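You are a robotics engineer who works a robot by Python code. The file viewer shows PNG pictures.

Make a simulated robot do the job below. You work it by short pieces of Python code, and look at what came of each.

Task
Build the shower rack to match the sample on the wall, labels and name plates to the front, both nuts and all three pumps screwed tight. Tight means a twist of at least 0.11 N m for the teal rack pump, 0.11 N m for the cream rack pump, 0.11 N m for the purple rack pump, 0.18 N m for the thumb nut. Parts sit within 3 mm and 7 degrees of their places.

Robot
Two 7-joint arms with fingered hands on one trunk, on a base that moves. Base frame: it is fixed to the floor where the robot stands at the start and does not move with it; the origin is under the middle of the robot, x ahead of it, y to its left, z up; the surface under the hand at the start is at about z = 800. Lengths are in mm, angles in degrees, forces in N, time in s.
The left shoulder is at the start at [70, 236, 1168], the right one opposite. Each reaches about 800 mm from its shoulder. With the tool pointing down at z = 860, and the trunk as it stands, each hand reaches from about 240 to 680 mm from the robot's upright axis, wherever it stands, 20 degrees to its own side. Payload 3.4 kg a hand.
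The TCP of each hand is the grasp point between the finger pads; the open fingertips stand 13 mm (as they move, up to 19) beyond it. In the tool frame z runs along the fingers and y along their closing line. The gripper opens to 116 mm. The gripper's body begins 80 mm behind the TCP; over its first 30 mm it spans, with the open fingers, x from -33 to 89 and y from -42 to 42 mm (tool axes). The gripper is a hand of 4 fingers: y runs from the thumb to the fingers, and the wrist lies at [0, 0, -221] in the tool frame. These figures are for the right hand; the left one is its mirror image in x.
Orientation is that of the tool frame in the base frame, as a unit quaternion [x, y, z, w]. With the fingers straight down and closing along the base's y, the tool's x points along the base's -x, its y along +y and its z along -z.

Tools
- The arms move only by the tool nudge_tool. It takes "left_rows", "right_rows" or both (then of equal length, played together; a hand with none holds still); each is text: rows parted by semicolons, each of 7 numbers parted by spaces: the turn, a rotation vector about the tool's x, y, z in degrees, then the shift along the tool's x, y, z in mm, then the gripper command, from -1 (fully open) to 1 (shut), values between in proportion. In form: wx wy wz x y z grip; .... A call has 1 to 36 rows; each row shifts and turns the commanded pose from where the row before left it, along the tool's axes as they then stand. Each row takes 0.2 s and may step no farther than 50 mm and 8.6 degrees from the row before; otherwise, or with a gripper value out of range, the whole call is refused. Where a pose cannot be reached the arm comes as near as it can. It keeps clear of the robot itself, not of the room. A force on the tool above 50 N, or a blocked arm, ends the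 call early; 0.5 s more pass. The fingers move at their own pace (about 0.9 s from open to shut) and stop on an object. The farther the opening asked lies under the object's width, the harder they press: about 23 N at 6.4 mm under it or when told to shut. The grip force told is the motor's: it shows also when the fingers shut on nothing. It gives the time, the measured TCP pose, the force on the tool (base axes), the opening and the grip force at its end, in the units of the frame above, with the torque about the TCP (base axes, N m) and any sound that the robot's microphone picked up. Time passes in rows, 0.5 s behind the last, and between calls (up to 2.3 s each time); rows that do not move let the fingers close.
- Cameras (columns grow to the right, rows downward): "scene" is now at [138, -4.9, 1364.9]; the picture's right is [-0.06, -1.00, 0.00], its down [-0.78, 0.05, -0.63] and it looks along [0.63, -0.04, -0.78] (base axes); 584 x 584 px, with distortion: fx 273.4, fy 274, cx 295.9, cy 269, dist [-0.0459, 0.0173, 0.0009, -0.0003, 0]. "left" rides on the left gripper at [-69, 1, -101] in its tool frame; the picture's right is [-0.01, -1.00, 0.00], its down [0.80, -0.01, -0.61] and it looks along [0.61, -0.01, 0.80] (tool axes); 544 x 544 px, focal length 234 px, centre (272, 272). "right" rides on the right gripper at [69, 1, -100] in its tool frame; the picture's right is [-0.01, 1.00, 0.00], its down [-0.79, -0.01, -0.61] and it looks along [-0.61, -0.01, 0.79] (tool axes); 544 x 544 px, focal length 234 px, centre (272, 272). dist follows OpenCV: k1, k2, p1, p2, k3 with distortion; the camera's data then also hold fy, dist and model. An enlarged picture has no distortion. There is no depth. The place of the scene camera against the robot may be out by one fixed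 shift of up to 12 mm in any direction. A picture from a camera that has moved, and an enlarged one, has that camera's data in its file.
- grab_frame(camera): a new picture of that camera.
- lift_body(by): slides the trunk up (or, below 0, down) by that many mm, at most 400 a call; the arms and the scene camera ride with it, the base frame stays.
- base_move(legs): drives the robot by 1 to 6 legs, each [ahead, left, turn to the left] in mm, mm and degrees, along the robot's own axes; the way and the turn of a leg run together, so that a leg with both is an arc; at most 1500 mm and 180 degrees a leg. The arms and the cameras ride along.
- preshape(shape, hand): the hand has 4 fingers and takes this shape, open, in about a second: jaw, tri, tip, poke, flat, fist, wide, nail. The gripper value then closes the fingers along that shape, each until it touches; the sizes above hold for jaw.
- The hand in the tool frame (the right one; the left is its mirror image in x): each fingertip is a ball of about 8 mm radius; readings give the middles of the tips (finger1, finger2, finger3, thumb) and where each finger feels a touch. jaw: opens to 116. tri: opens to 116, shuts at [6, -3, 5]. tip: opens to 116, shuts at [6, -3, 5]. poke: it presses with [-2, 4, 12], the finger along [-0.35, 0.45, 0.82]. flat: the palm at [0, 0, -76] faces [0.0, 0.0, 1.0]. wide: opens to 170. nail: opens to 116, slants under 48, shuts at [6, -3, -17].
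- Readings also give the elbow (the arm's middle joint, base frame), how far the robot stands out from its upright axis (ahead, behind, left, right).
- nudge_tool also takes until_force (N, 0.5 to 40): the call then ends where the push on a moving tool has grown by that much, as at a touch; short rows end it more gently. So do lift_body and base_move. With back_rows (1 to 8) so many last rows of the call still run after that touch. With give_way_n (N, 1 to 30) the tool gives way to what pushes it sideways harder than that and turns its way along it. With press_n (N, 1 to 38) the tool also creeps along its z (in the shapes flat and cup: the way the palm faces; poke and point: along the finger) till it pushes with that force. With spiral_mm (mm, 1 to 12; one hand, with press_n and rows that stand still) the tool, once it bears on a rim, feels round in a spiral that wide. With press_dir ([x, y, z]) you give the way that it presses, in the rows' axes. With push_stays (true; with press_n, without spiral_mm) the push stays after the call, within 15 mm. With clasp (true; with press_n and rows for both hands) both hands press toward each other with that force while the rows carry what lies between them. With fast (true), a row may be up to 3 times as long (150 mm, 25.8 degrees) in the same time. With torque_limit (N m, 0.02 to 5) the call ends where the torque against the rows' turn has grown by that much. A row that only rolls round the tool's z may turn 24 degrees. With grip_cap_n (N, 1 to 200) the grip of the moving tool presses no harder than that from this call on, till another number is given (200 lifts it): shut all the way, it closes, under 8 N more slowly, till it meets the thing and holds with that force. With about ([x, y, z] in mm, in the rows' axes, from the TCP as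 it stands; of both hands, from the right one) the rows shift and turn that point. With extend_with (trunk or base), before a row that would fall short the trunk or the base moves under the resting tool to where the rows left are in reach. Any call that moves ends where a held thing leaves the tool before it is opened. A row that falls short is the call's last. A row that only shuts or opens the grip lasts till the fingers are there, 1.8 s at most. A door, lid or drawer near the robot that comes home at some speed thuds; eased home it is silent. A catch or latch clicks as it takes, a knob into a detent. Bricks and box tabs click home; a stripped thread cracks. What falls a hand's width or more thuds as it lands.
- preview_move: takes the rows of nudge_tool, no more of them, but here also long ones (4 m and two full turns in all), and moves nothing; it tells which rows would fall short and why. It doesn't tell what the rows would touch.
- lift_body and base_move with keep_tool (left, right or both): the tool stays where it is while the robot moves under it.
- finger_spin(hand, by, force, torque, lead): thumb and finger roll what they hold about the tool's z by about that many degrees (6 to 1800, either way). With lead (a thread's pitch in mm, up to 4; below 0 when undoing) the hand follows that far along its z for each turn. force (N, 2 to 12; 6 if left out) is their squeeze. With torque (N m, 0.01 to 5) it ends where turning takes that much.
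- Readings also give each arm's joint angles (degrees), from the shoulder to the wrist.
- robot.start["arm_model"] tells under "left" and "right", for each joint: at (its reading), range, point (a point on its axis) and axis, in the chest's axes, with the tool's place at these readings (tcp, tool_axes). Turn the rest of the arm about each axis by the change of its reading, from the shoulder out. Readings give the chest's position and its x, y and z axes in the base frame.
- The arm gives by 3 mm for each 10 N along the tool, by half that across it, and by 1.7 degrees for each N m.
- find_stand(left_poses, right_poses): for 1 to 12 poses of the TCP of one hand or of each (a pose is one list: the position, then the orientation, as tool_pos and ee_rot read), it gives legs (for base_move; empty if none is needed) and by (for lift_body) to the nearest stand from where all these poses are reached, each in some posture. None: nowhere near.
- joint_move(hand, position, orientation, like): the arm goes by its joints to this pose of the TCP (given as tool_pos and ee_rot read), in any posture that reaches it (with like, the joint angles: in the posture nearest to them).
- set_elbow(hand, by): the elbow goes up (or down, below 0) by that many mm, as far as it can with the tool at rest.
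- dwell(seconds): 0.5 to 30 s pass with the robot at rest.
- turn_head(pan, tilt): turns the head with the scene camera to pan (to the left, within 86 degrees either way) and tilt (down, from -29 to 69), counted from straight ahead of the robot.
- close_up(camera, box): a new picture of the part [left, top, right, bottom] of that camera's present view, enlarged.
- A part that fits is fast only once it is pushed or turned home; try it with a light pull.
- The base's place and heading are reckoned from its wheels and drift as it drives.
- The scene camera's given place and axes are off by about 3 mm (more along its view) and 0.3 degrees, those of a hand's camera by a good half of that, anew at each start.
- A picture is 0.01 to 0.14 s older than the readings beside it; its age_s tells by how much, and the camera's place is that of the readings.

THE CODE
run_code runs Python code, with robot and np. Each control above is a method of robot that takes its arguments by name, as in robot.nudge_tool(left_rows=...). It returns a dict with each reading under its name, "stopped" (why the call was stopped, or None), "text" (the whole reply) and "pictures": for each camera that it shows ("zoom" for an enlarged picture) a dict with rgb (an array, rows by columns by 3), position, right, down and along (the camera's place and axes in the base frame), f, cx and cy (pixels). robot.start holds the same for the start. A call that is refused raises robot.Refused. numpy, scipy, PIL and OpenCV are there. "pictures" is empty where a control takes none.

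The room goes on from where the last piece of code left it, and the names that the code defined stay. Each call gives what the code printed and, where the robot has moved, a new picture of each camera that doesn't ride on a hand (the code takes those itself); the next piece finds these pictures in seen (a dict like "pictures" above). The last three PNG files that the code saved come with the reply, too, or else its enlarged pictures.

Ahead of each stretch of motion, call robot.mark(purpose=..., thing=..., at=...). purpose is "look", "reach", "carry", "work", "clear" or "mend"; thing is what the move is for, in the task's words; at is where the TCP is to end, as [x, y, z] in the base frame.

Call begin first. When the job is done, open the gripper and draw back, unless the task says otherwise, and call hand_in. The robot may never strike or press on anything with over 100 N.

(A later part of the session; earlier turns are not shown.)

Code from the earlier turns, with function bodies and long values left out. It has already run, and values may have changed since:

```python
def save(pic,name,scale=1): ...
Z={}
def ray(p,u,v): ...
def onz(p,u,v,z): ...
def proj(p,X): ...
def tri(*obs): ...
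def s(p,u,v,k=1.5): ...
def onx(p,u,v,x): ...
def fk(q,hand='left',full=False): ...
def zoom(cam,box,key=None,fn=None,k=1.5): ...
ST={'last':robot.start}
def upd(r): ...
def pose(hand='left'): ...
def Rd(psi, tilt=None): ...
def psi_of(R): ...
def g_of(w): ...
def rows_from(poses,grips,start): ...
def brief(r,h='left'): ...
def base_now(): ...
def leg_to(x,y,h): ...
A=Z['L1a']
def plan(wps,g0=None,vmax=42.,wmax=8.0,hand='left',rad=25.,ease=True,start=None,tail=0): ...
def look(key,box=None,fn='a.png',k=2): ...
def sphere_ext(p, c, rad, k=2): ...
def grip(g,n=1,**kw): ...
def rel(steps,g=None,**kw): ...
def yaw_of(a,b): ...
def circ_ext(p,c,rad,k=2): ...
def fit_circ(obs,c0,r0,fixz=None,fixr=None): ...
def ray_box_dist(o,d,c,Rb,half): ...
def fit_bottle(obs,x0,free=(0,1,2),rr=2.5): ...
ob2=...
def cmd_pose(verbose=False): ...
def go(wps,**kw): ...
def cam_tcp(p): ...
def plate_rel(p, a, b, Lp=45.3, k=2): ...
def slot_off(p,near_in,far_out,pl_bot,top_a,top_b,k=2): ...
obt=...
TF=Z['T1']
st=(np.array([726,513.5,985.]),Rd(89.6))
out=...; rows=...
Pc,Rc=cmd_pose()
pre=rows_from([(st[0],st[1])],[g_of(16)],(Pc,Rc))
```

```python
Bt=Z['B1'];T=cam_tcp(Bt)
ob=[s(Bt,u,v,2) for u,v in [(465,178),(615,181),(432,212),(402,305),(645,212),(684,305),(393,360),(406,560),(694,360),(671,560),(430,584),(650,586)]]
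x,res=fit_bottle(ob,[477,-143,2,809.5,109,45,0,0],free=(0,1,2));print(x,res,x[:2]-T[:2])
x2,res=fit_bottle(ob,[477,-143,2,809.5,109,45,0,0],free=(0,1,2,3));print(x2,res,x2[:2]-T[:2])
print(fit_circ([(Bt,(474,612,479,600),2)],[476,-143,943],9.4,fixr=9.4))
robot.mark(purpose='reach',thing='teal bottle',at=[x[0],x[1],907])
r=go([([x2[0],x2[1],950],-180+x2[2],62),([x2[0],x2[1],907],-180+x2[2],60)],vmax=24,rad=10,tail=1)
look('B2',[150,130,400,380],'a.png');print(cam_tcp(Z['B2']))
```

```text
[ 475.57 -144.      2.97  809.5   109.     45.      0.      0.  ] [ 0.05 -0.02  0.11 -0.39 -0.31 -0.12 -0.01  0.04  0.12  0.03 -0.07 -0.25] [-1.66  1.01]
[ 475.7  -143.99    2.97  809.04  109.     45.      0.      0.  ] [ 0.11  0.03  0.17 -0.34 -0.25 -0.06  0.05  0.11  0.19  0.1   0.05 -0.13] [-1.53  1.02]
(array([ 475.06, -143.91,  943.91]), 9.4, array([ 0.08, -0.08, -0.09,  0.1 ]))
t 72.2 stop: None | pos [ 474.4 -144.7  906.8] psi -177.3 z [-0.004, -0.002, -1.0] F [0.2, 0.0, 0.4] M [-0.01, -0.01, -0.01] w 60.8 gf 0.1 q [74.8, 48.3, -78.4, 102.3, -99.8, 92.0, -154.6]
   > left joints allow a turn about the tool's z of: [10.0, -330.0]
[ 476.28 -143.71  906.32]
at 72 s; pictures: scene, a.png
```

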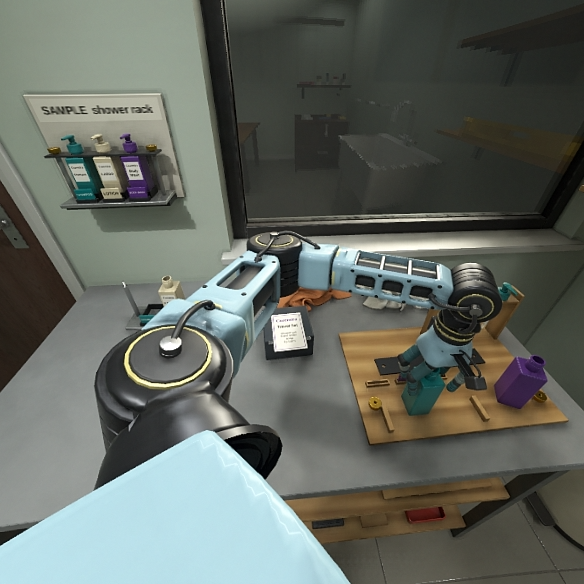

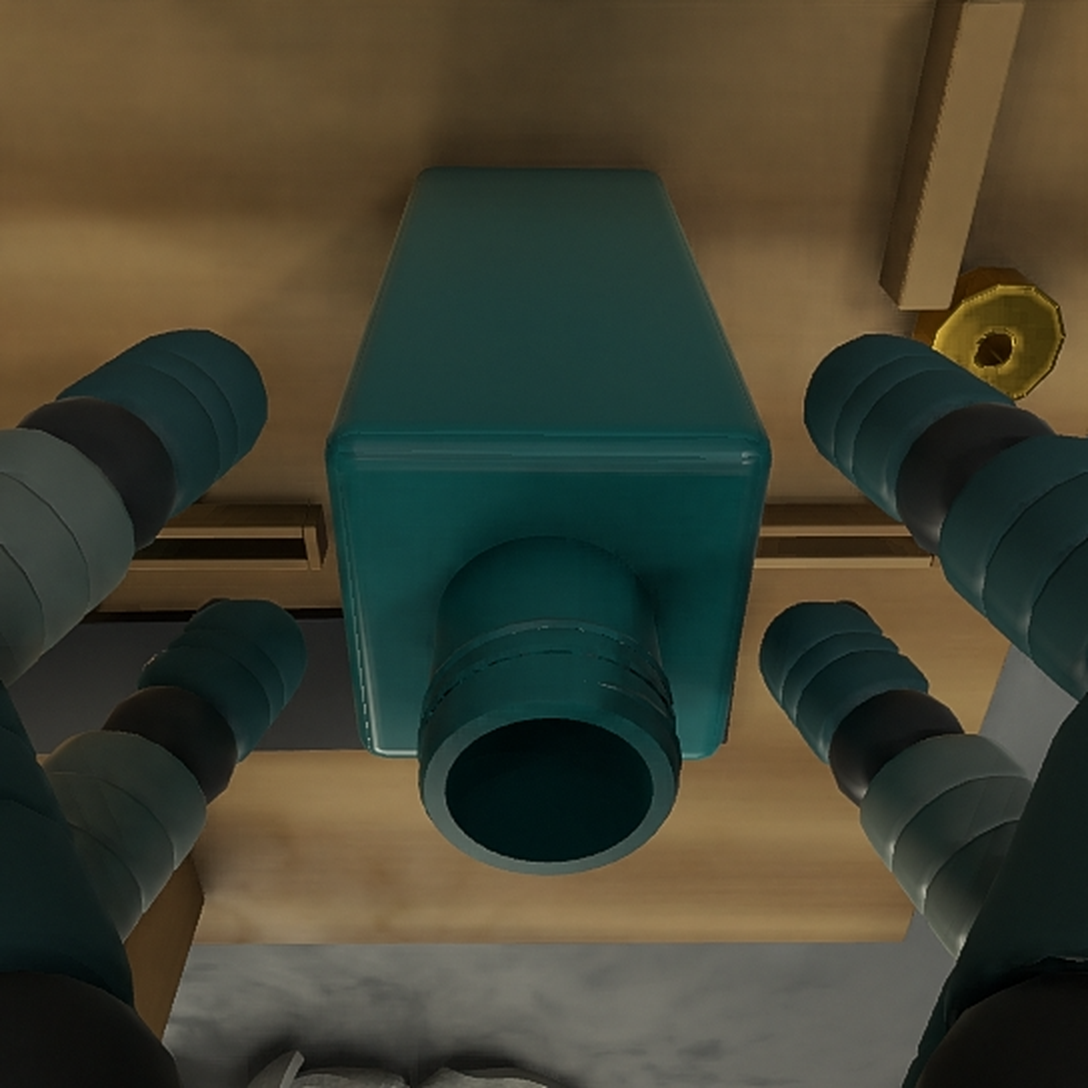

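```python
Bt=Z['B2'];T=cam_tcp(Bt);R=pose()[1]
ob=[s(Bt,u,v,2) for u,v in [(445,167),(640,169),(407,212),(338,415),(675,212),(758,415),(330,520),(358,725),(766,520),(728,725),(395,757),(700,757)]]
x2,res=fit_bottle(ob,[477,-143,2,809.5,109,45,0,0],free=(0,1,2,3));print(x2,res)
off=R.inv().apply(np.r_[x2[:2],T[2]]-T);print(off)
x3,res=fit_bottle(ob2,[464,-234,31,809.5,109,45,0,0],free=(0,1,2,3));print('cream before',Z['C2']['tcp'][1].inv().apply(np.r_[x3[:2],907]-cam_tcp(Z['C2'])),res)
dx=float(np.clip(off[0],-2,2))*0.6;dy=float(np.clip(off[1],-2,2))*0.6
r=upd(robot.nudge_tool(left_rows='0 0 0 %.2f %.2f 0 %.3f; 0 0 0 0 0 0 1'%(dx,dy,g_of(53))));ST['g']=1.;brief(r)
look('B3',[150,130,400,380],'a.png')
Pc,Rc=cmd_pose()
go([([Pc[0],Pc[1],1040],-177,None),([530,-60,1070],-120,None),([690,380,1070],70,None),([764,513,1065],89.7,None),([764,513,1000],89.7,None)],start=(Pc,Rc),rad=40,wmax=8.5,preview=True)
```

```text
[ 476.29 -142.16    2.85  808.43  109.     45.      0.      0.  ] [-0.03 -0.07 -0.12 -0.19 -0.32 -0.05  0.44  0.28  0.54  0.23 -0.16 -0.38]
[ 0.08 -1.54 -0.  ]
cream before [0.28 0.82 3.31] [-0.16 -0.11 -0.02 -0.26 -0.06  0.17  0.23  0.51  0.01  0.36 -0.14 -0.32]
t 73.4 stop: None | pos [ 475.4 -143.   906. ] psi -177.3 z [-0.004, -0.002, -1.0] F [-0.5, -0.3, -0.2] M [0.0, 0.0, 0.0] w 41.9 gf 22.8 q [74.8, 48.6, -78.4, 102.7, -99.8, 92.0, -154.5]
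   > left_touch: [[-19.2, 23.0, 3.0], [18.7, 23.5, 3.9], [19.7, -22.6, 4.5], [-18.5, -23.2, 4.2]]
   > left joints allow a turn about the tool's z of: [10.0, -330.0]
38 rows: every row is in reach
left fingertips at the last pose, as now bent (base frame): [[736.0, 531.0, 1040.0], [735.0, 493.0, 1040.0], [791.0, 493.0, 1040.0], [792.0, 531.0, 1040.0]]
at 73 s; pictures: scene, a.png
```

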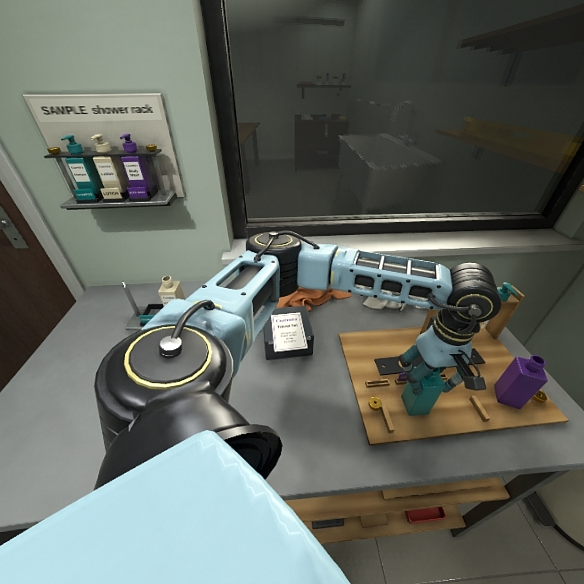

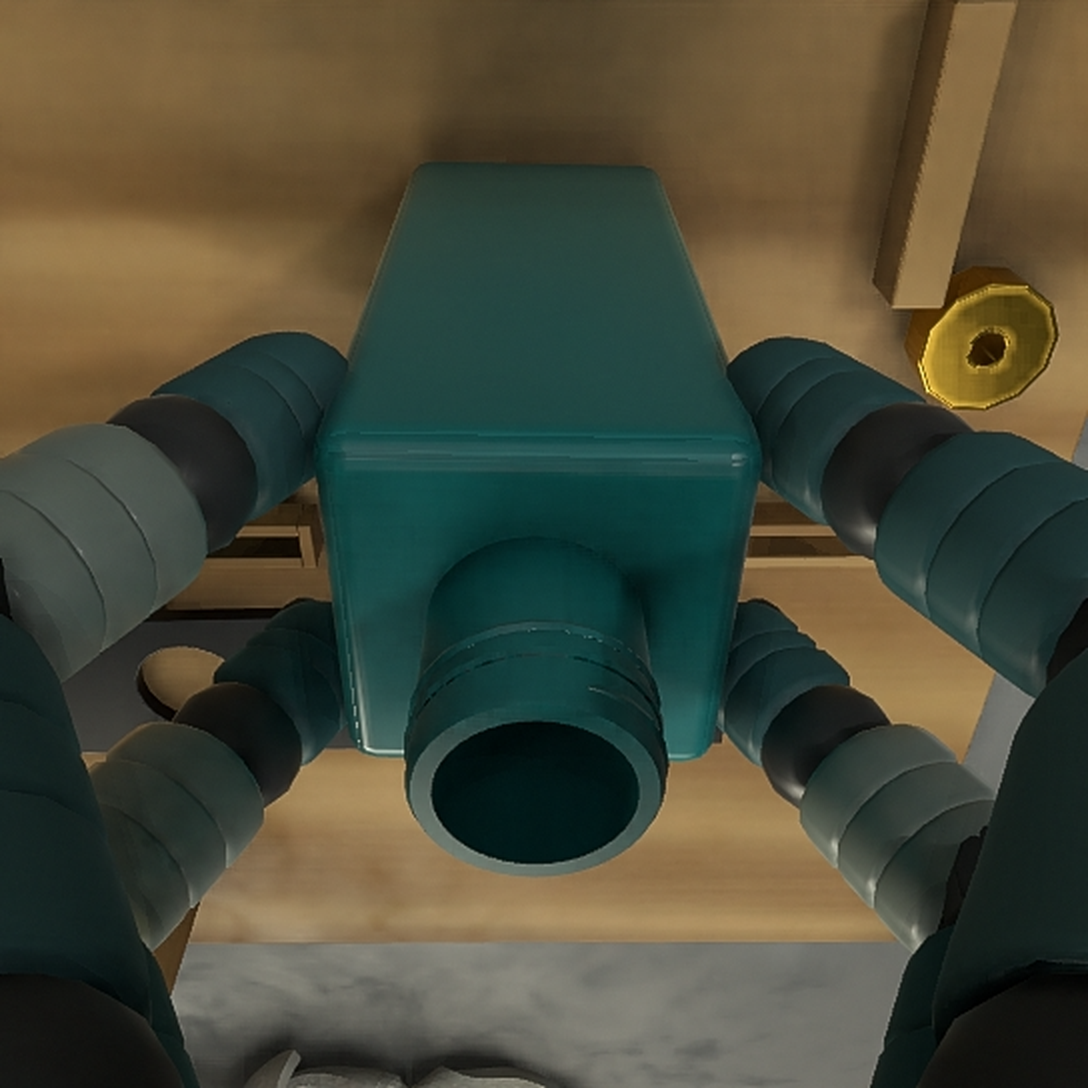

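```python
robot.mark(purpose='carry',thing='teal bottle',at=[764.5,513.3,906])
wp=[([Pc[0],Pc[1],960],-168,None),([500,-100,1020],-135,None),([665,475,1020],72,None),([764.3,513.0,1000],89.7,None)]
print(len(plan(wp,start=(Pc,Rc),rad=40,wmax=8.5)[1]))
r=go(wp,start=(Pc,Rc),rad=40,wmax=8.5)
look('B4',[185,100,365,280],'b.png')
r=go([([764.3,513.0,934],89.7,None)],vmax=24,tail=1)
look('B5f',None,'c.png');look('B5',[185,100,365,280],'a.png');print(cam_tcp(Z['B5']))
```

```text
34
t 80.8 stop: None | pos [765.8 513.9 998.3] psi 89.6 z [-0.003, -0.003, -1.0] F [0.3, 0.1, -0.5] M [0.01, 0.0, 0.03] w 41.4 gf 22.8 q [73.5, 120.8, -80.6, 52.6, -80.2, 91.3, -7.9]
   > left_touch: [[-18.8, 22.9, 4.1], [19.3, 22.8, 3.6], [19.9, -22.6, 3.6], [-19.0, -23.4, 4.4]]
   > left joints allow a turn about the tool's z of: [160.0, -180.0]
t 82.2 stop: None | pos [764.4 512.7 934.5] psi 89.6 z [-0.0, -0.003, -1.0] F [0.1, -0.3, -0.2] M [-0.02, 0.01, 0.02] w 41.5 gf 23.4 q [81.7, 120.2, -94.1, 54.4, -79.8, 83.2, -7.1]
   > left_touch: [[-19.2, 23.6, 4.0], [18.7, 23.2, 4.1], [18.8, -23.0, 3.8], [-19.3, -22.4, 4.4]]
   > left joints allow a turn about the tool's z of: [160.0, -180.0]
[765.31 511.91 935.1 ]
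at 82 s; pictures: scene, b.png, c.png, a.png
```

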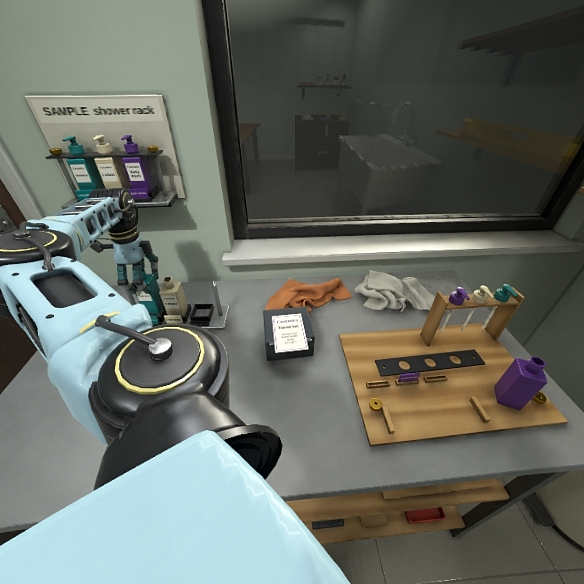

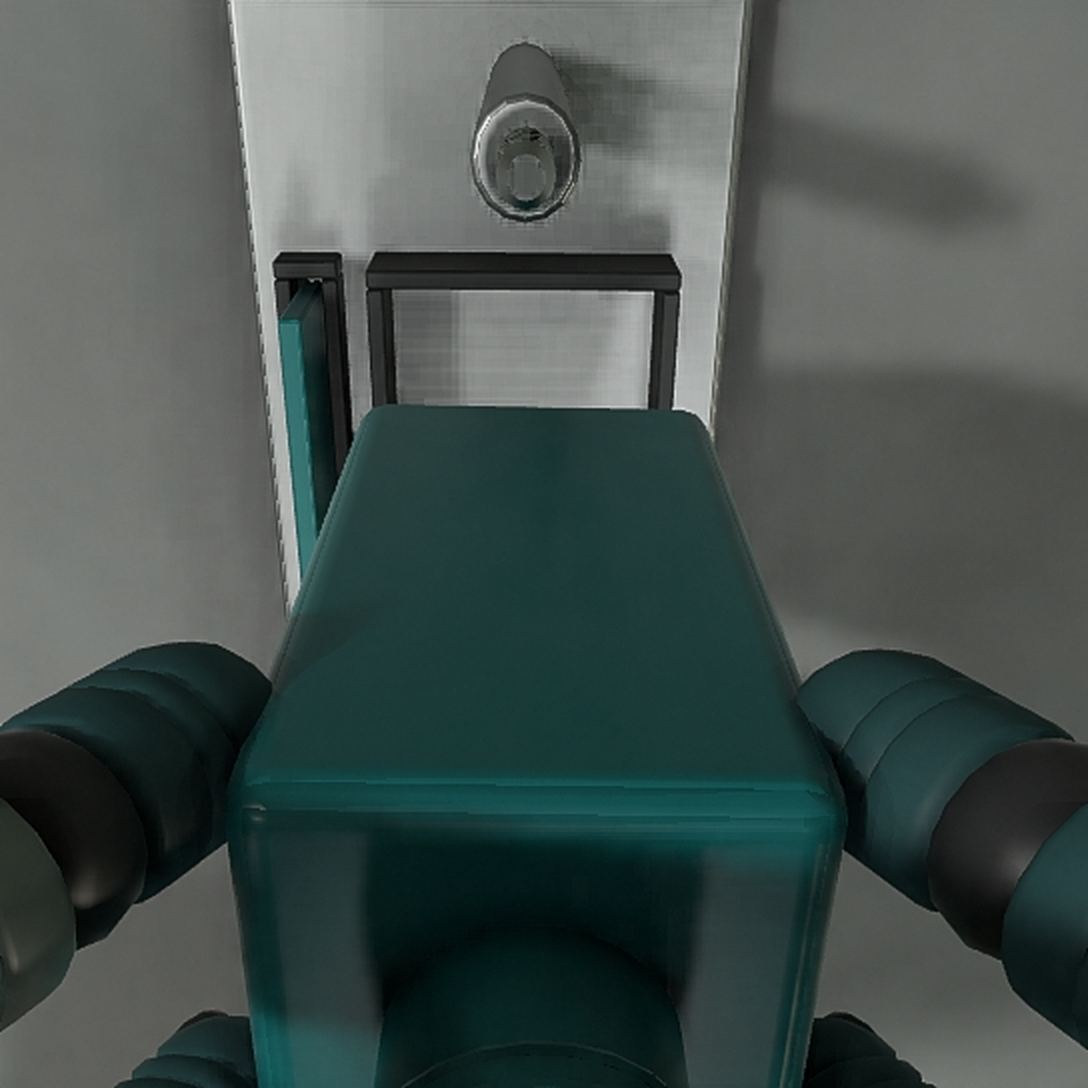

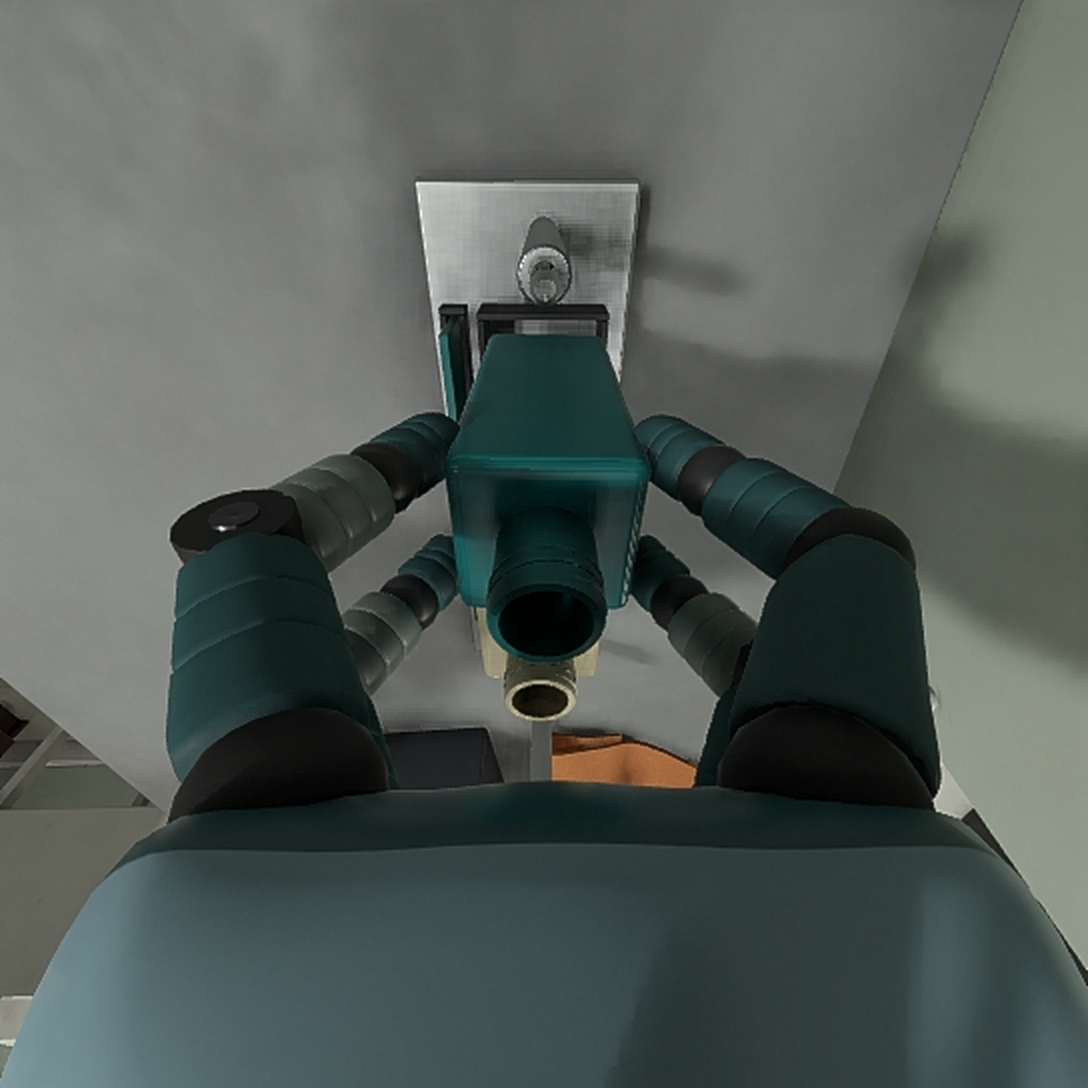

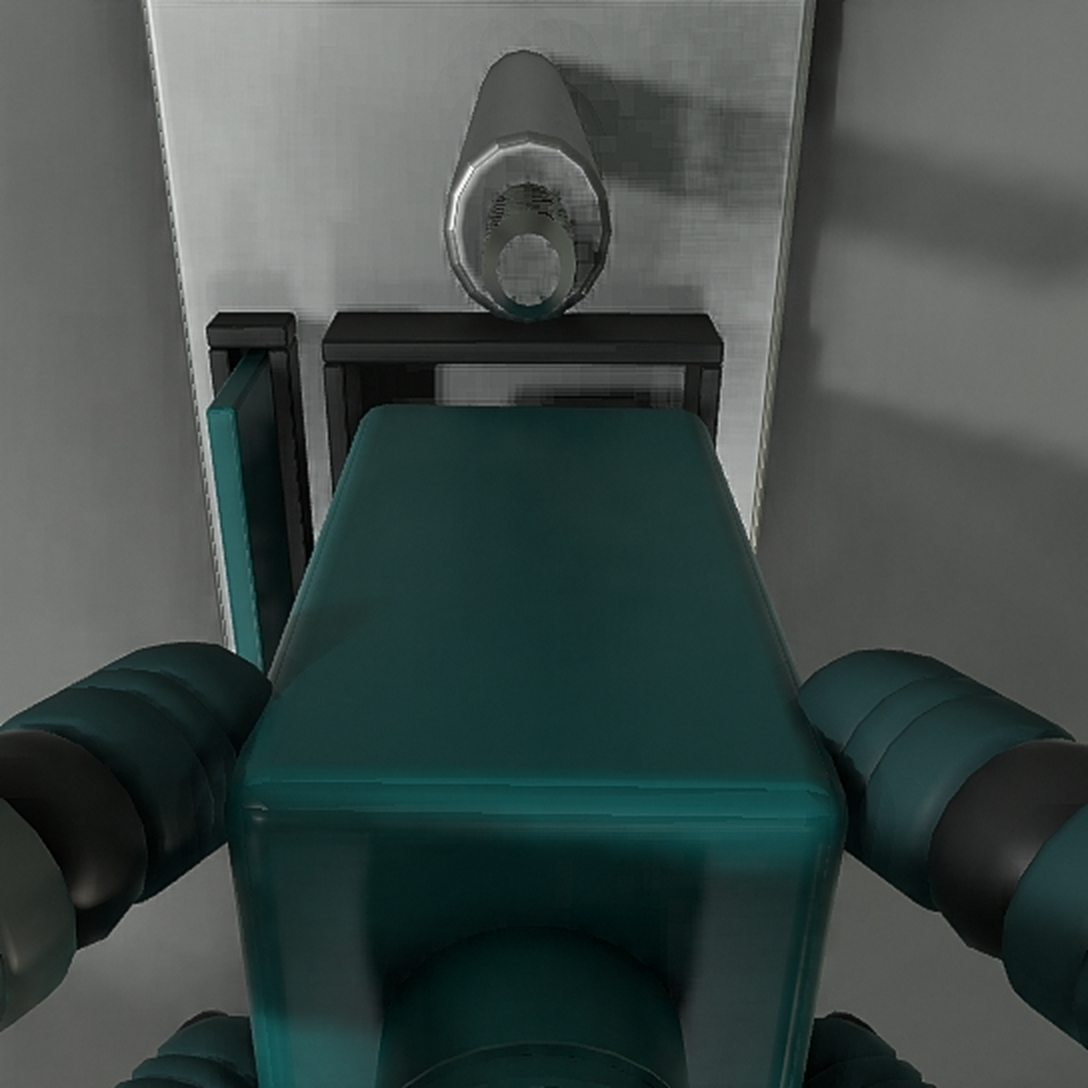

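```python
Bt=Z['B5'];T=cam_tcp(Bt)
ob=[s(Bt,u,v,2) for u,v in [(400,406),(670,409),(340,480),(255,725),(733,480),(822,735),(236,900),(253,1070),(838,900),(812,1020)]]+[s(Z['B5f'],u,v,2) for u,v in [(475,607),(615,608)]]
x,res=fit_bottle(ob,[765,513,0,T[2]-97.5,109,45,0,0],free=(0,1,2,3,6,7));print(x,res)
def pocket_from(p,a,b,k=2,w=54.4):
    o=p['position'];A_=onz(*s(p,*a,k),826);B_=onz(*s(p,*b,k),826);sc=w/np.linalg.norm(A_-B_)
    A2=o+(A_-o)*sc;B2=o+(B_-o)*sc;u=(B2-A2)/w;n=np.array([u[1],-u[0],0])
    return (A2+B2)/2+n*24.2,yaw_of(A2,B2),(A_+B_)/2+n*24.2
print(pocket_from(Bt,(323,363),(723,363)))
print(pocket_from(Z['B4'],(367,290),(681,292)))
print('stud L',tri(s(Bt,529,270,2),s(Z['T6'],846,385,2)),tri(s(Z['B4'],525,180,2),s(Z['T6'],846,385,2)))
print('post top',fit_circ([(Bt,(445,612,131,321),2),(Z['B4'],(472,581,94,222),2),(Z['T6'],(768,864,310,421),2)],[765,566,925],6))
```

```text
[766.09 512.29  -0.69 837.62 109.    45.    -0.23  -0.34] [-0.21 -0.01  0.25 -0.43  0.31 -0.22  0.07  0.45  0.33 -0.06 -0.01 -0.33]
(array([764.43, 513.14, 826.98]), np.float64(0.16793785654448837), array([764.43, 512.93, 826.  ]))
(array([764.32, 512.98, 825.9 ]), np.float64(-0.03628597226292426), array([764.32, 512.99, 826.  ]))
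stud L (array([765.01, 565.12, 932.51]), [0.07, 0.07]) (array([764.69, 565.41, 933.69]), [0.06, 0.06])
post top (array([764.88, 565.37, 917.21]), 5.99, array([ 0.01, -0.26,  0.03, -0.19,  0.07,  0.08,  0.32,  0.31, -0.12,
        0.21, -0.31, -0.16]))
at 82 s; pictures: none, as the robot has not moved
```

```python
r=rel([(-1.8,0,-4,0.5),(0,0,-6),(0,0,-6),(0,0,-6),(0,0,-5),(0,0,-3),(0,0,-3)],until_force=5)
look('B6',[185,100,365,280],'a.png');print(cam_tcp(Z['B6']))
```

```text
t 83.7 stop: stopped in row 4 (left hand): the force on the tool changed by as much as was asked; the commanded pose now lies on the row's line, as far along as the tool got | pos [762.1 512.3 922. ] psi 90.2 z [-0.003, -0.003, -1.0] F [-0.2, 0.4, -0.4] M [-0.02, 0.02, -0.02] w 42.2 gf 23.3 q [82.5, 120.2, -96.8, 54.6, -79.0, 81.5, -6.7]
   > left_touch: [[-18.7, 23.2, 4.3], [18.5, 22.8, 4.3], [19.5, -23.1, 4.0], [-19.0, -23.1, 4.4]]
   > left joints allow a turn about the tool's z of: [160.0, -180.0]
   > stopped in row 4 (left hand): the force on the tool changed by as much as was asked; the commanded pose now lies on the row's line, as far along as the tool got
[763.51 512.52 922.49]
at 84 s; pictures: scene, a.png
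```

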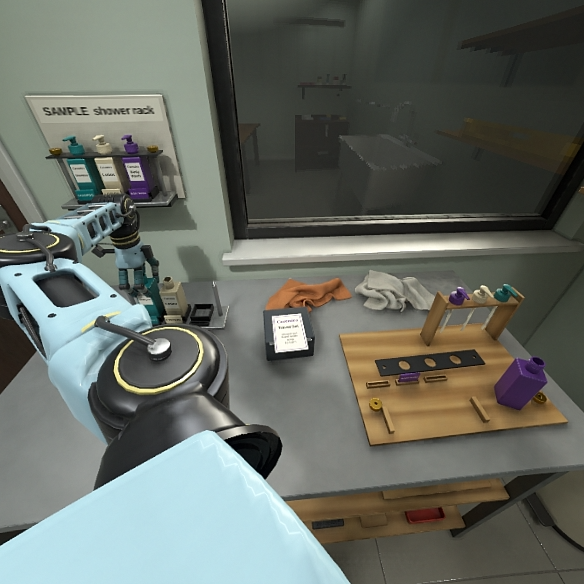

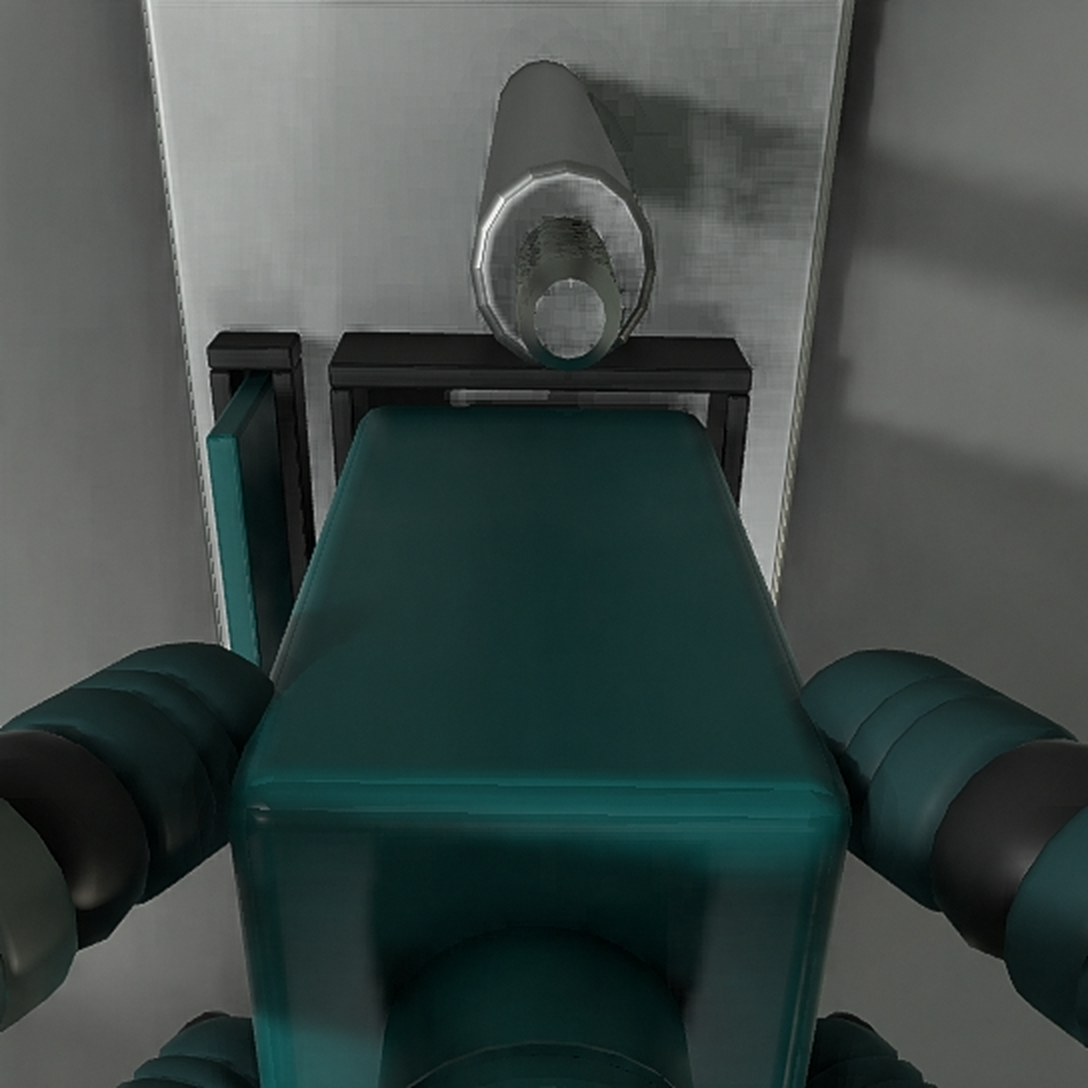

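```python
Bt=Z['B6'];T=cam_tcp(Bt)
ob=[s(Bt,u,v,2) for u,v in [(400,407),(670,410),(339,480),(257,725),(734,480),(825,735),(238,900),(255,1070),(840,900),(815,1020)]]
x,res=fit_bottle(ob,[765,513,0,T[2]-97.5,109,45,0,0],free=(0,1,2,6,7));print(x,res)
print(pocket_from(Bt,(329,387),(751,392)))
```

```text
[764.32 512.79  -0.61 824.99 109.    45.    -0.04  -0.25] [-0.33  0.02  0.46 -0.25  0.45  0.01  0.11  0.42  0.28  0.03]
(array([764.73, 513.27, 827.33]), np.float64(-0.12134937585152498), array([764.74, 512.97, 826.  ]))
at 84 s; pictures: none, as the robot has not moved
```

```python
r=rel([(0.3,0.4,-1),(0,0,-2),(0,0,-3),(0,0,-4),(0,0,-4),(0,0,-3),(0,0,-2),(0,0,-2)],until_force=6)
look('B7',[185,100,365,280],'a.png');print(cam_tcp(Z['B7']))
```

```text
t 84.9 stop: stopped in row 4 (left hand): the force on the tool changed by as much as was asked; the commanded pose now lies on the row's line, as far along as the tool got | pos [764.5 513.4 923. ] psi 90.0 z [-0.004, -0.004, -1.0] F [-1.3, -0.3, 2.4] M [-0.06, 0.0, -0.06] w 42.2 gf 22.7 q [82.4, 119.6, -97.0, 53.6, -78.5, 81.5, -7.3]
   > left_touch: [[-19.6, 22.3, 4.1], [19.6, 23.2, 3.6], [19.2, -22.0, 4.6], [-19.1, -23.1, 3.9]]
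   > left joints allow a turn about the tool's z of: [160.0, -180.0]
   > stopped in row 4 (left hand): the force on the tool changed by as much as was asked; the commanded pose now lies on the row's line, as far along as the tool got
[764.37 512.87 919.99]
at 85 s; pictures: scene, a.png
```

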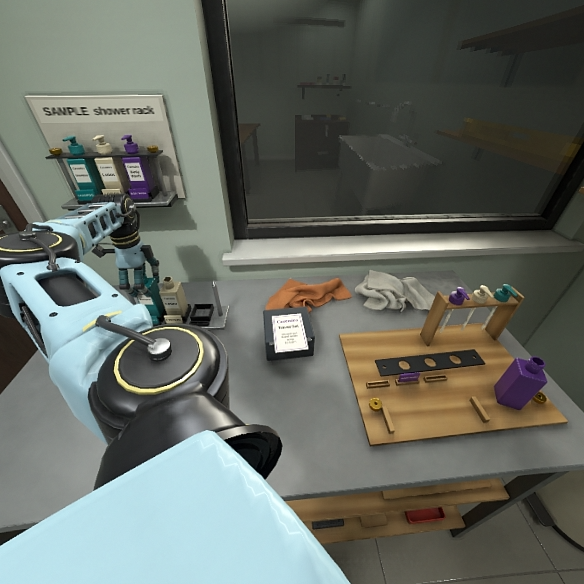

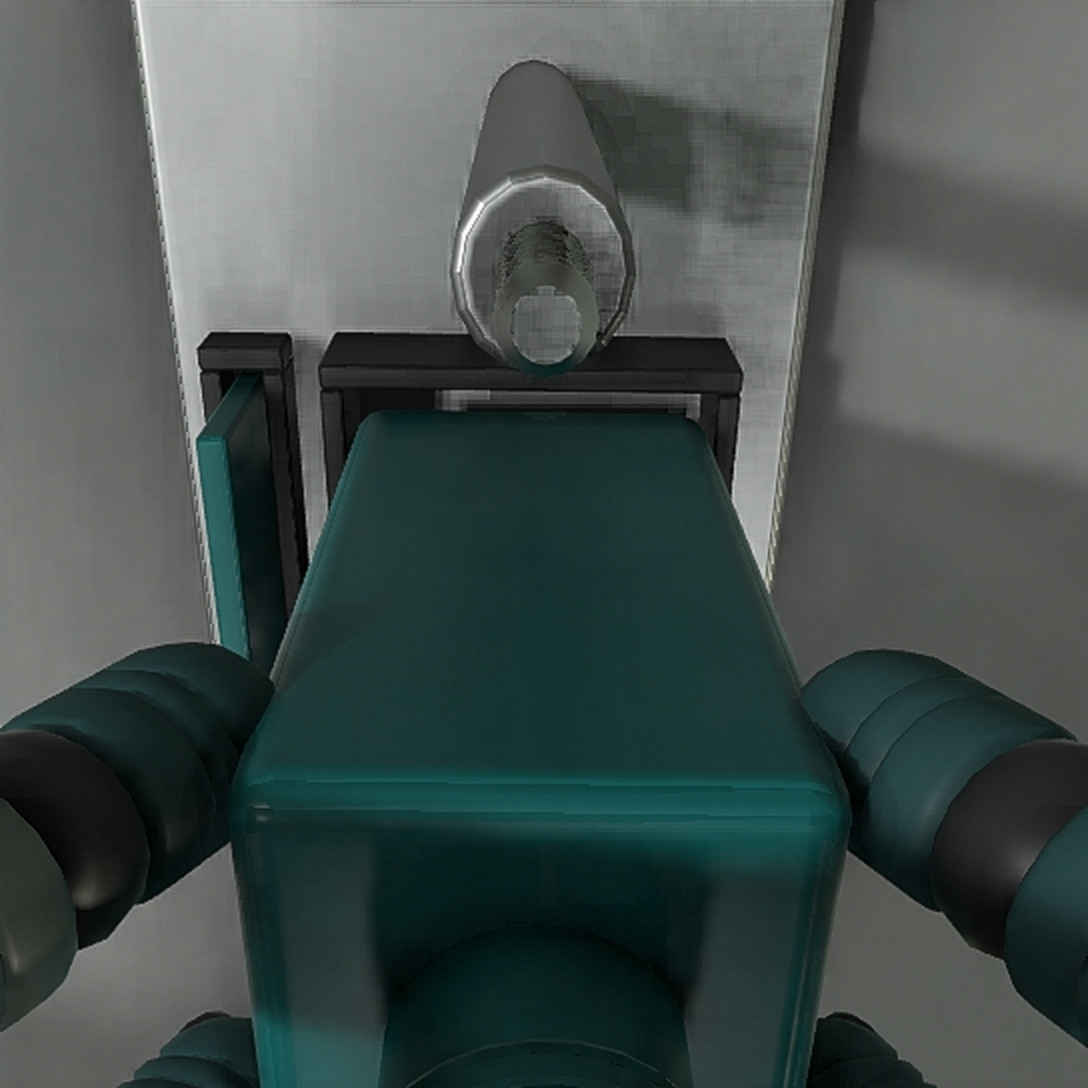

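```python
robot.mark(purpose='mend',thing='teal bottle',at=[764.3,514.5,906])
r=rel([(-0.2,0.7,1.5),(-0.1,0.7,0),(0,0,-3),(0,0,-4),(0,0,-5),(0,0,-4),(0,0,-3),(0,0,-2),(0,0,-2)],until_force=6)
look('B8',[185,100,365,280],'a.png');print(cam_tcp(Z['B8']))
```

```text
t 87.2 stop: stopped in row 9 (left hand): the force on the tool changed by as much as was asked; the commanded pose now lies on the row's line, as far along as the tool got | pos [765.4 516.  907.5] psi 90.2 z [0.0, -0.003, -1.0] F [0.6, -2.3, 2.0] M [-0.07, 0.01, 0.03] w 42.2 gf 23.0 q [83.7, 119.0, -100.5, 52.5, -77.4, 79.2, -8.0]
   > left_touch: [[-19.0, 22.6, 3.8], [19.0, 23.9, 4.5], [19.1, -22.9, 4.4], [-18.9, -23.6, 4.7]]
   > left joints allow a turn about the tool's z of: [160.0, -180.0]
   > stopped in row 9 (left hand): the force on the tool changed by as much as was asked; the commanded pose now lies on the row's line, as far along as the tool got
[765.3  514.82 907.4 ]
at 87 s; pictures: scene, a.png
```

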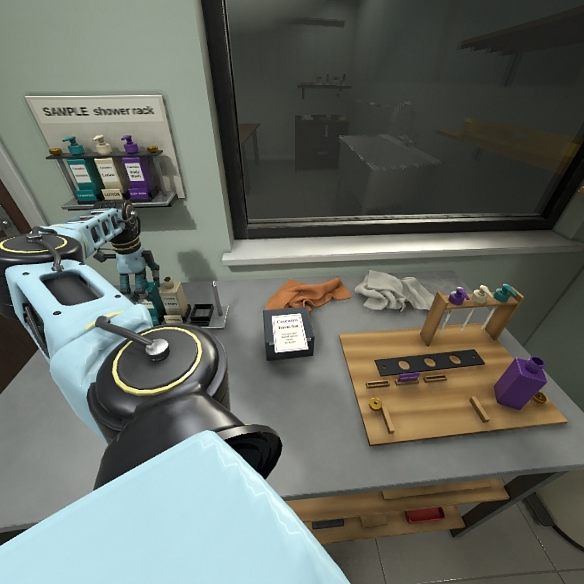

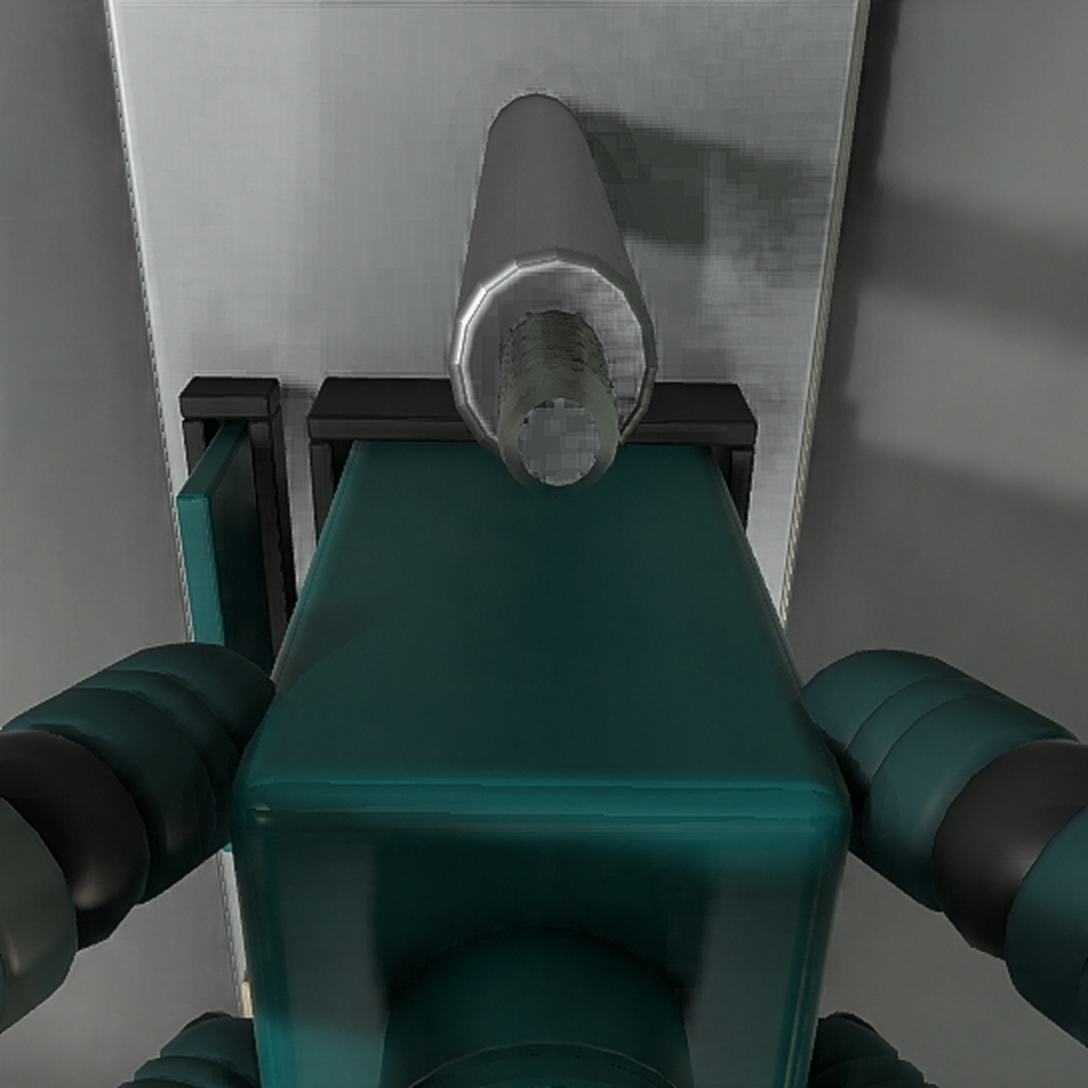

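```python
robot.mark(purpose='clear',thing='teal bottle',at=[765,515,975])
r=rel([(0,0,0),(0,0,10),(0,0,28),(0,0,28)],g=g_of(62))
look('B9',[170,60,410,300],'a.png')
robot.mark(purpose='reach',thing='purple name plate',at=[531.3,-145,875])
r=go([([720,470,992],90,55),([680,330,992],91,40),([540,-90,960],93.4,26),([531.3,-145,925],93.4,26),([531.3,-145,872],93.4,26)],rad=35,tail=1)
look('P1',[200,150,340,290],'b.png');look('P1f',None,'c.png')
```

```text
t 89.5 stop: None | pos [763.2 515.  971.4] psi 90.2 z [-0.001, -0.001, -1.0] F [0.0, 0.8, 0.1] M [0.01, 0.0, 0.01] w 62.1 gf 0.1 q [75.4, 121.0, -86.6, 53.7, -78.4, 87.1, -7.5]
   > left joints allow a turn about the tool's z of: [160.0, -180.0]
t 94.1 stop: None | pos [ 529.4 -143.2  872.9] psi 93.2 z [-0.001, 0.001, -1.0] F [0.4, 0.5, 0.6] M [0.03, -0.01, 0.0] w 26.4 gf 0.1 q [65.8, 49.2, -71.8, 93.6, -105.6, 90.3, 104.9]
   > left joints allow a turn about the tool's z of: [270.0, -70.0]
at 94 s; pictures: scene, a.png, b.png, c.png
```

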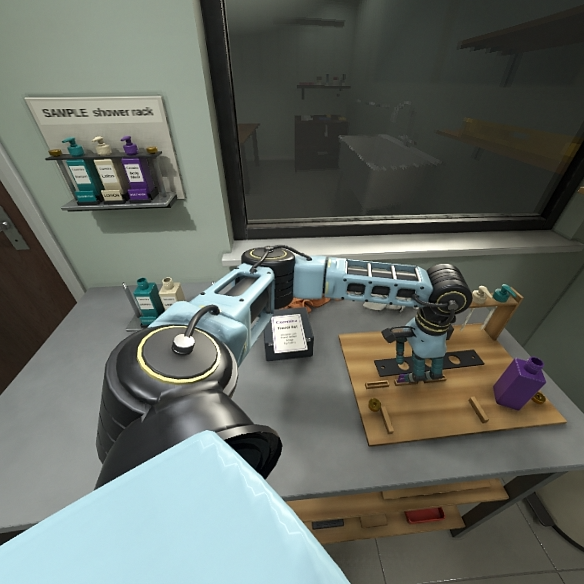

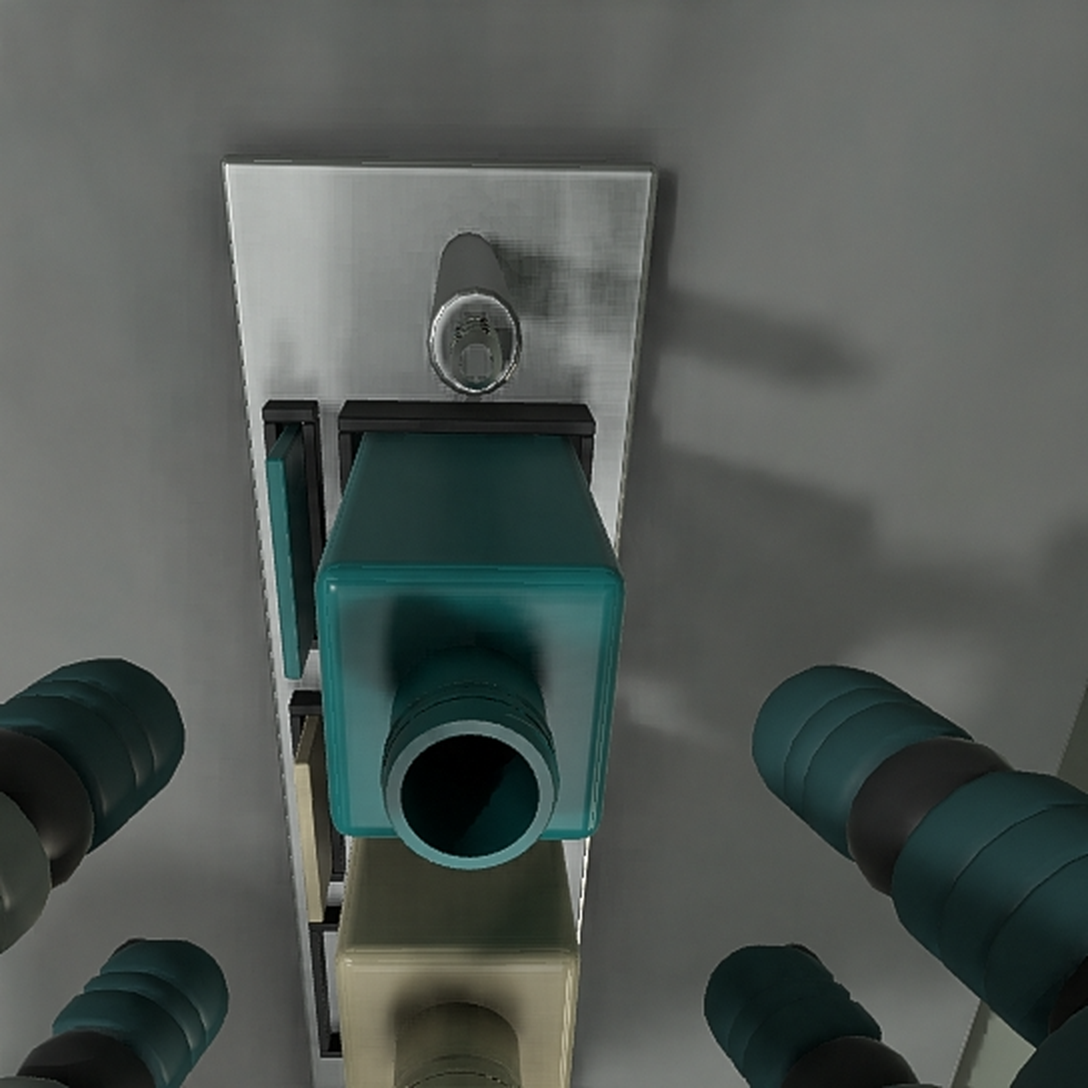

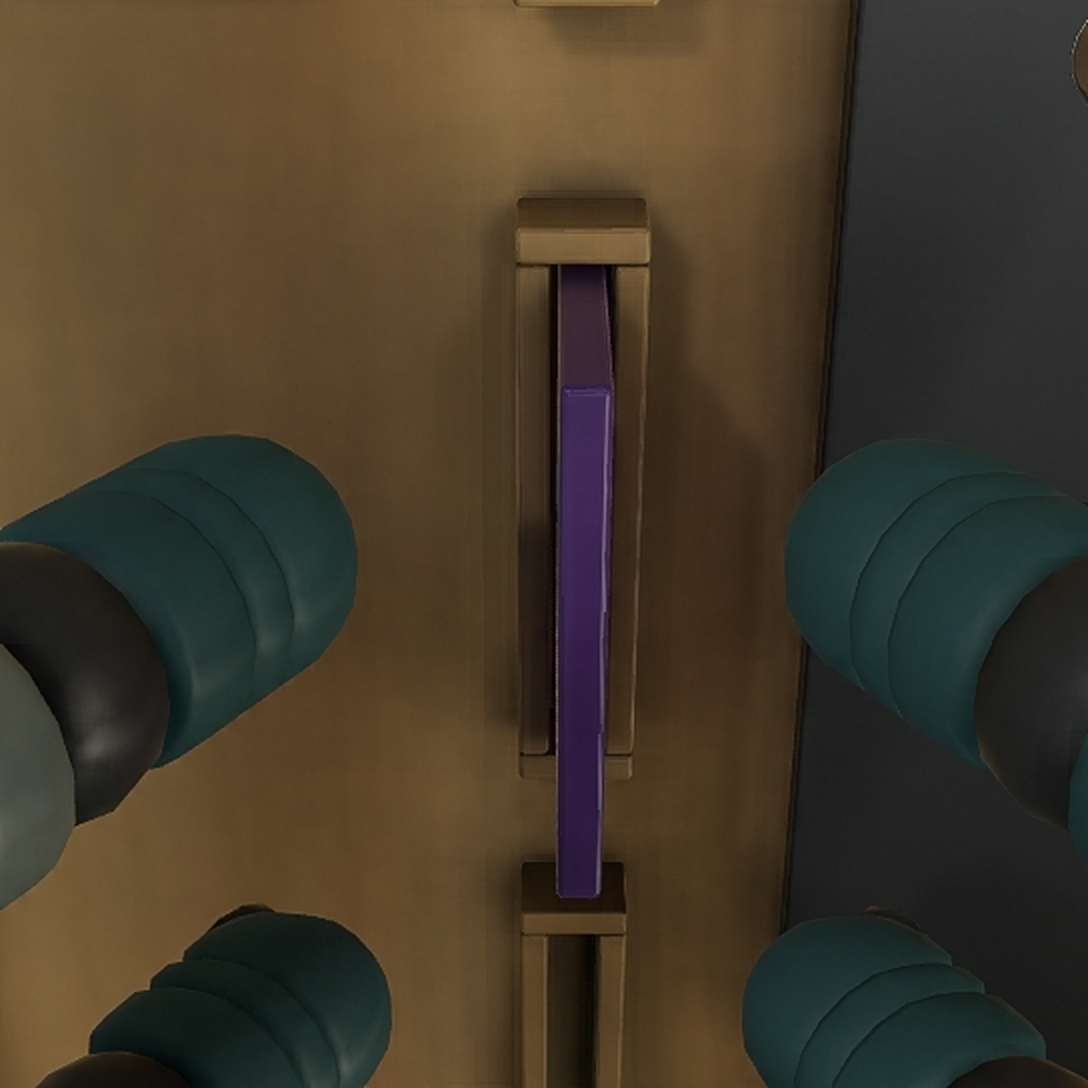

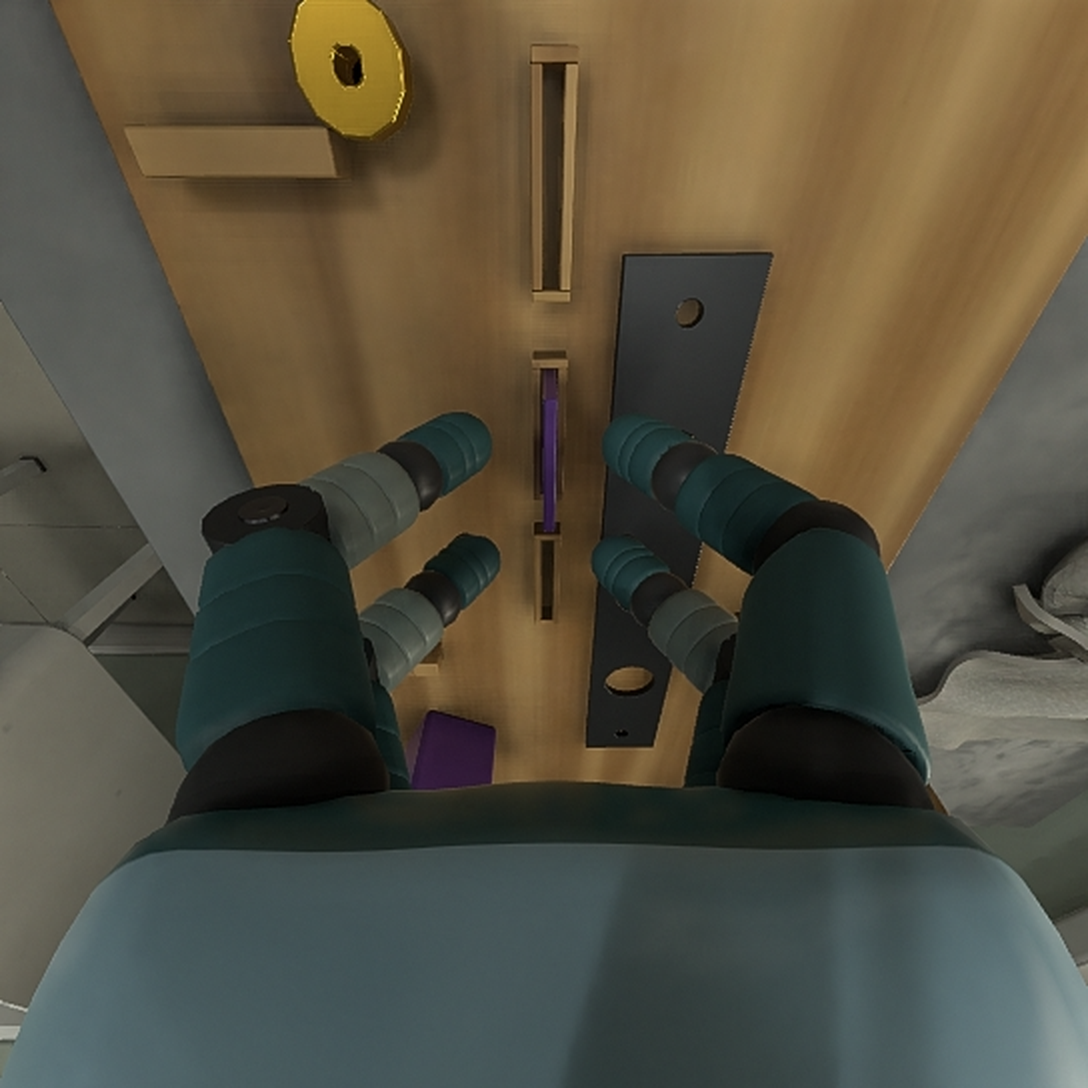

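```python
d,yw,w=plate_rel(Z['P1'],(587,390),(578,897));print(d,yw,w,cam_tcp(Z['P1']))
dz=d[2]-0.5
robot.mark(purpose='reach',thing='purple name plate',at=[w[0],w[1],843.5])
r=rel([(d[0]*.5,d[1]*.5,dz*.35),(d[0]*.3,d[1]*.3,dz*.42),(0,0,dz*.23),(0,0,0)],g=[g_of(24),g_of(21),g_of(20),1.0])
look('P2',[215,120,395,300],'a.png')
```

```text
[  1.69  -1.39 -28.79] 93.24412691212508 [ 532.74 -145.5   844.11] [ 531.05 -144.11  872.9 ]
t 96.5 stop: None | pos [ 532.  -145.7  845.8] psi 93.2 z [-0.001, 0.001, -1.0] F [-0.6, -0.4, 0.5] M [-0.02, 0.0, -0.05] w 1.6 gf 23.0 q [64.7, 48.2, -73.0, 91.2, -106.6, 87.8, 103.8]
   > left_touch: [[-19.0, 2.7, 3.8], [18.4, 2.4, 4.5], [19.3, -2.2, 4.1], [-20.1, -1.0, 3.2]]
   > left joints allow a turn about the tool's z of: [270.0, -70.0]
at 97 s; pictures: scene, a.png
```

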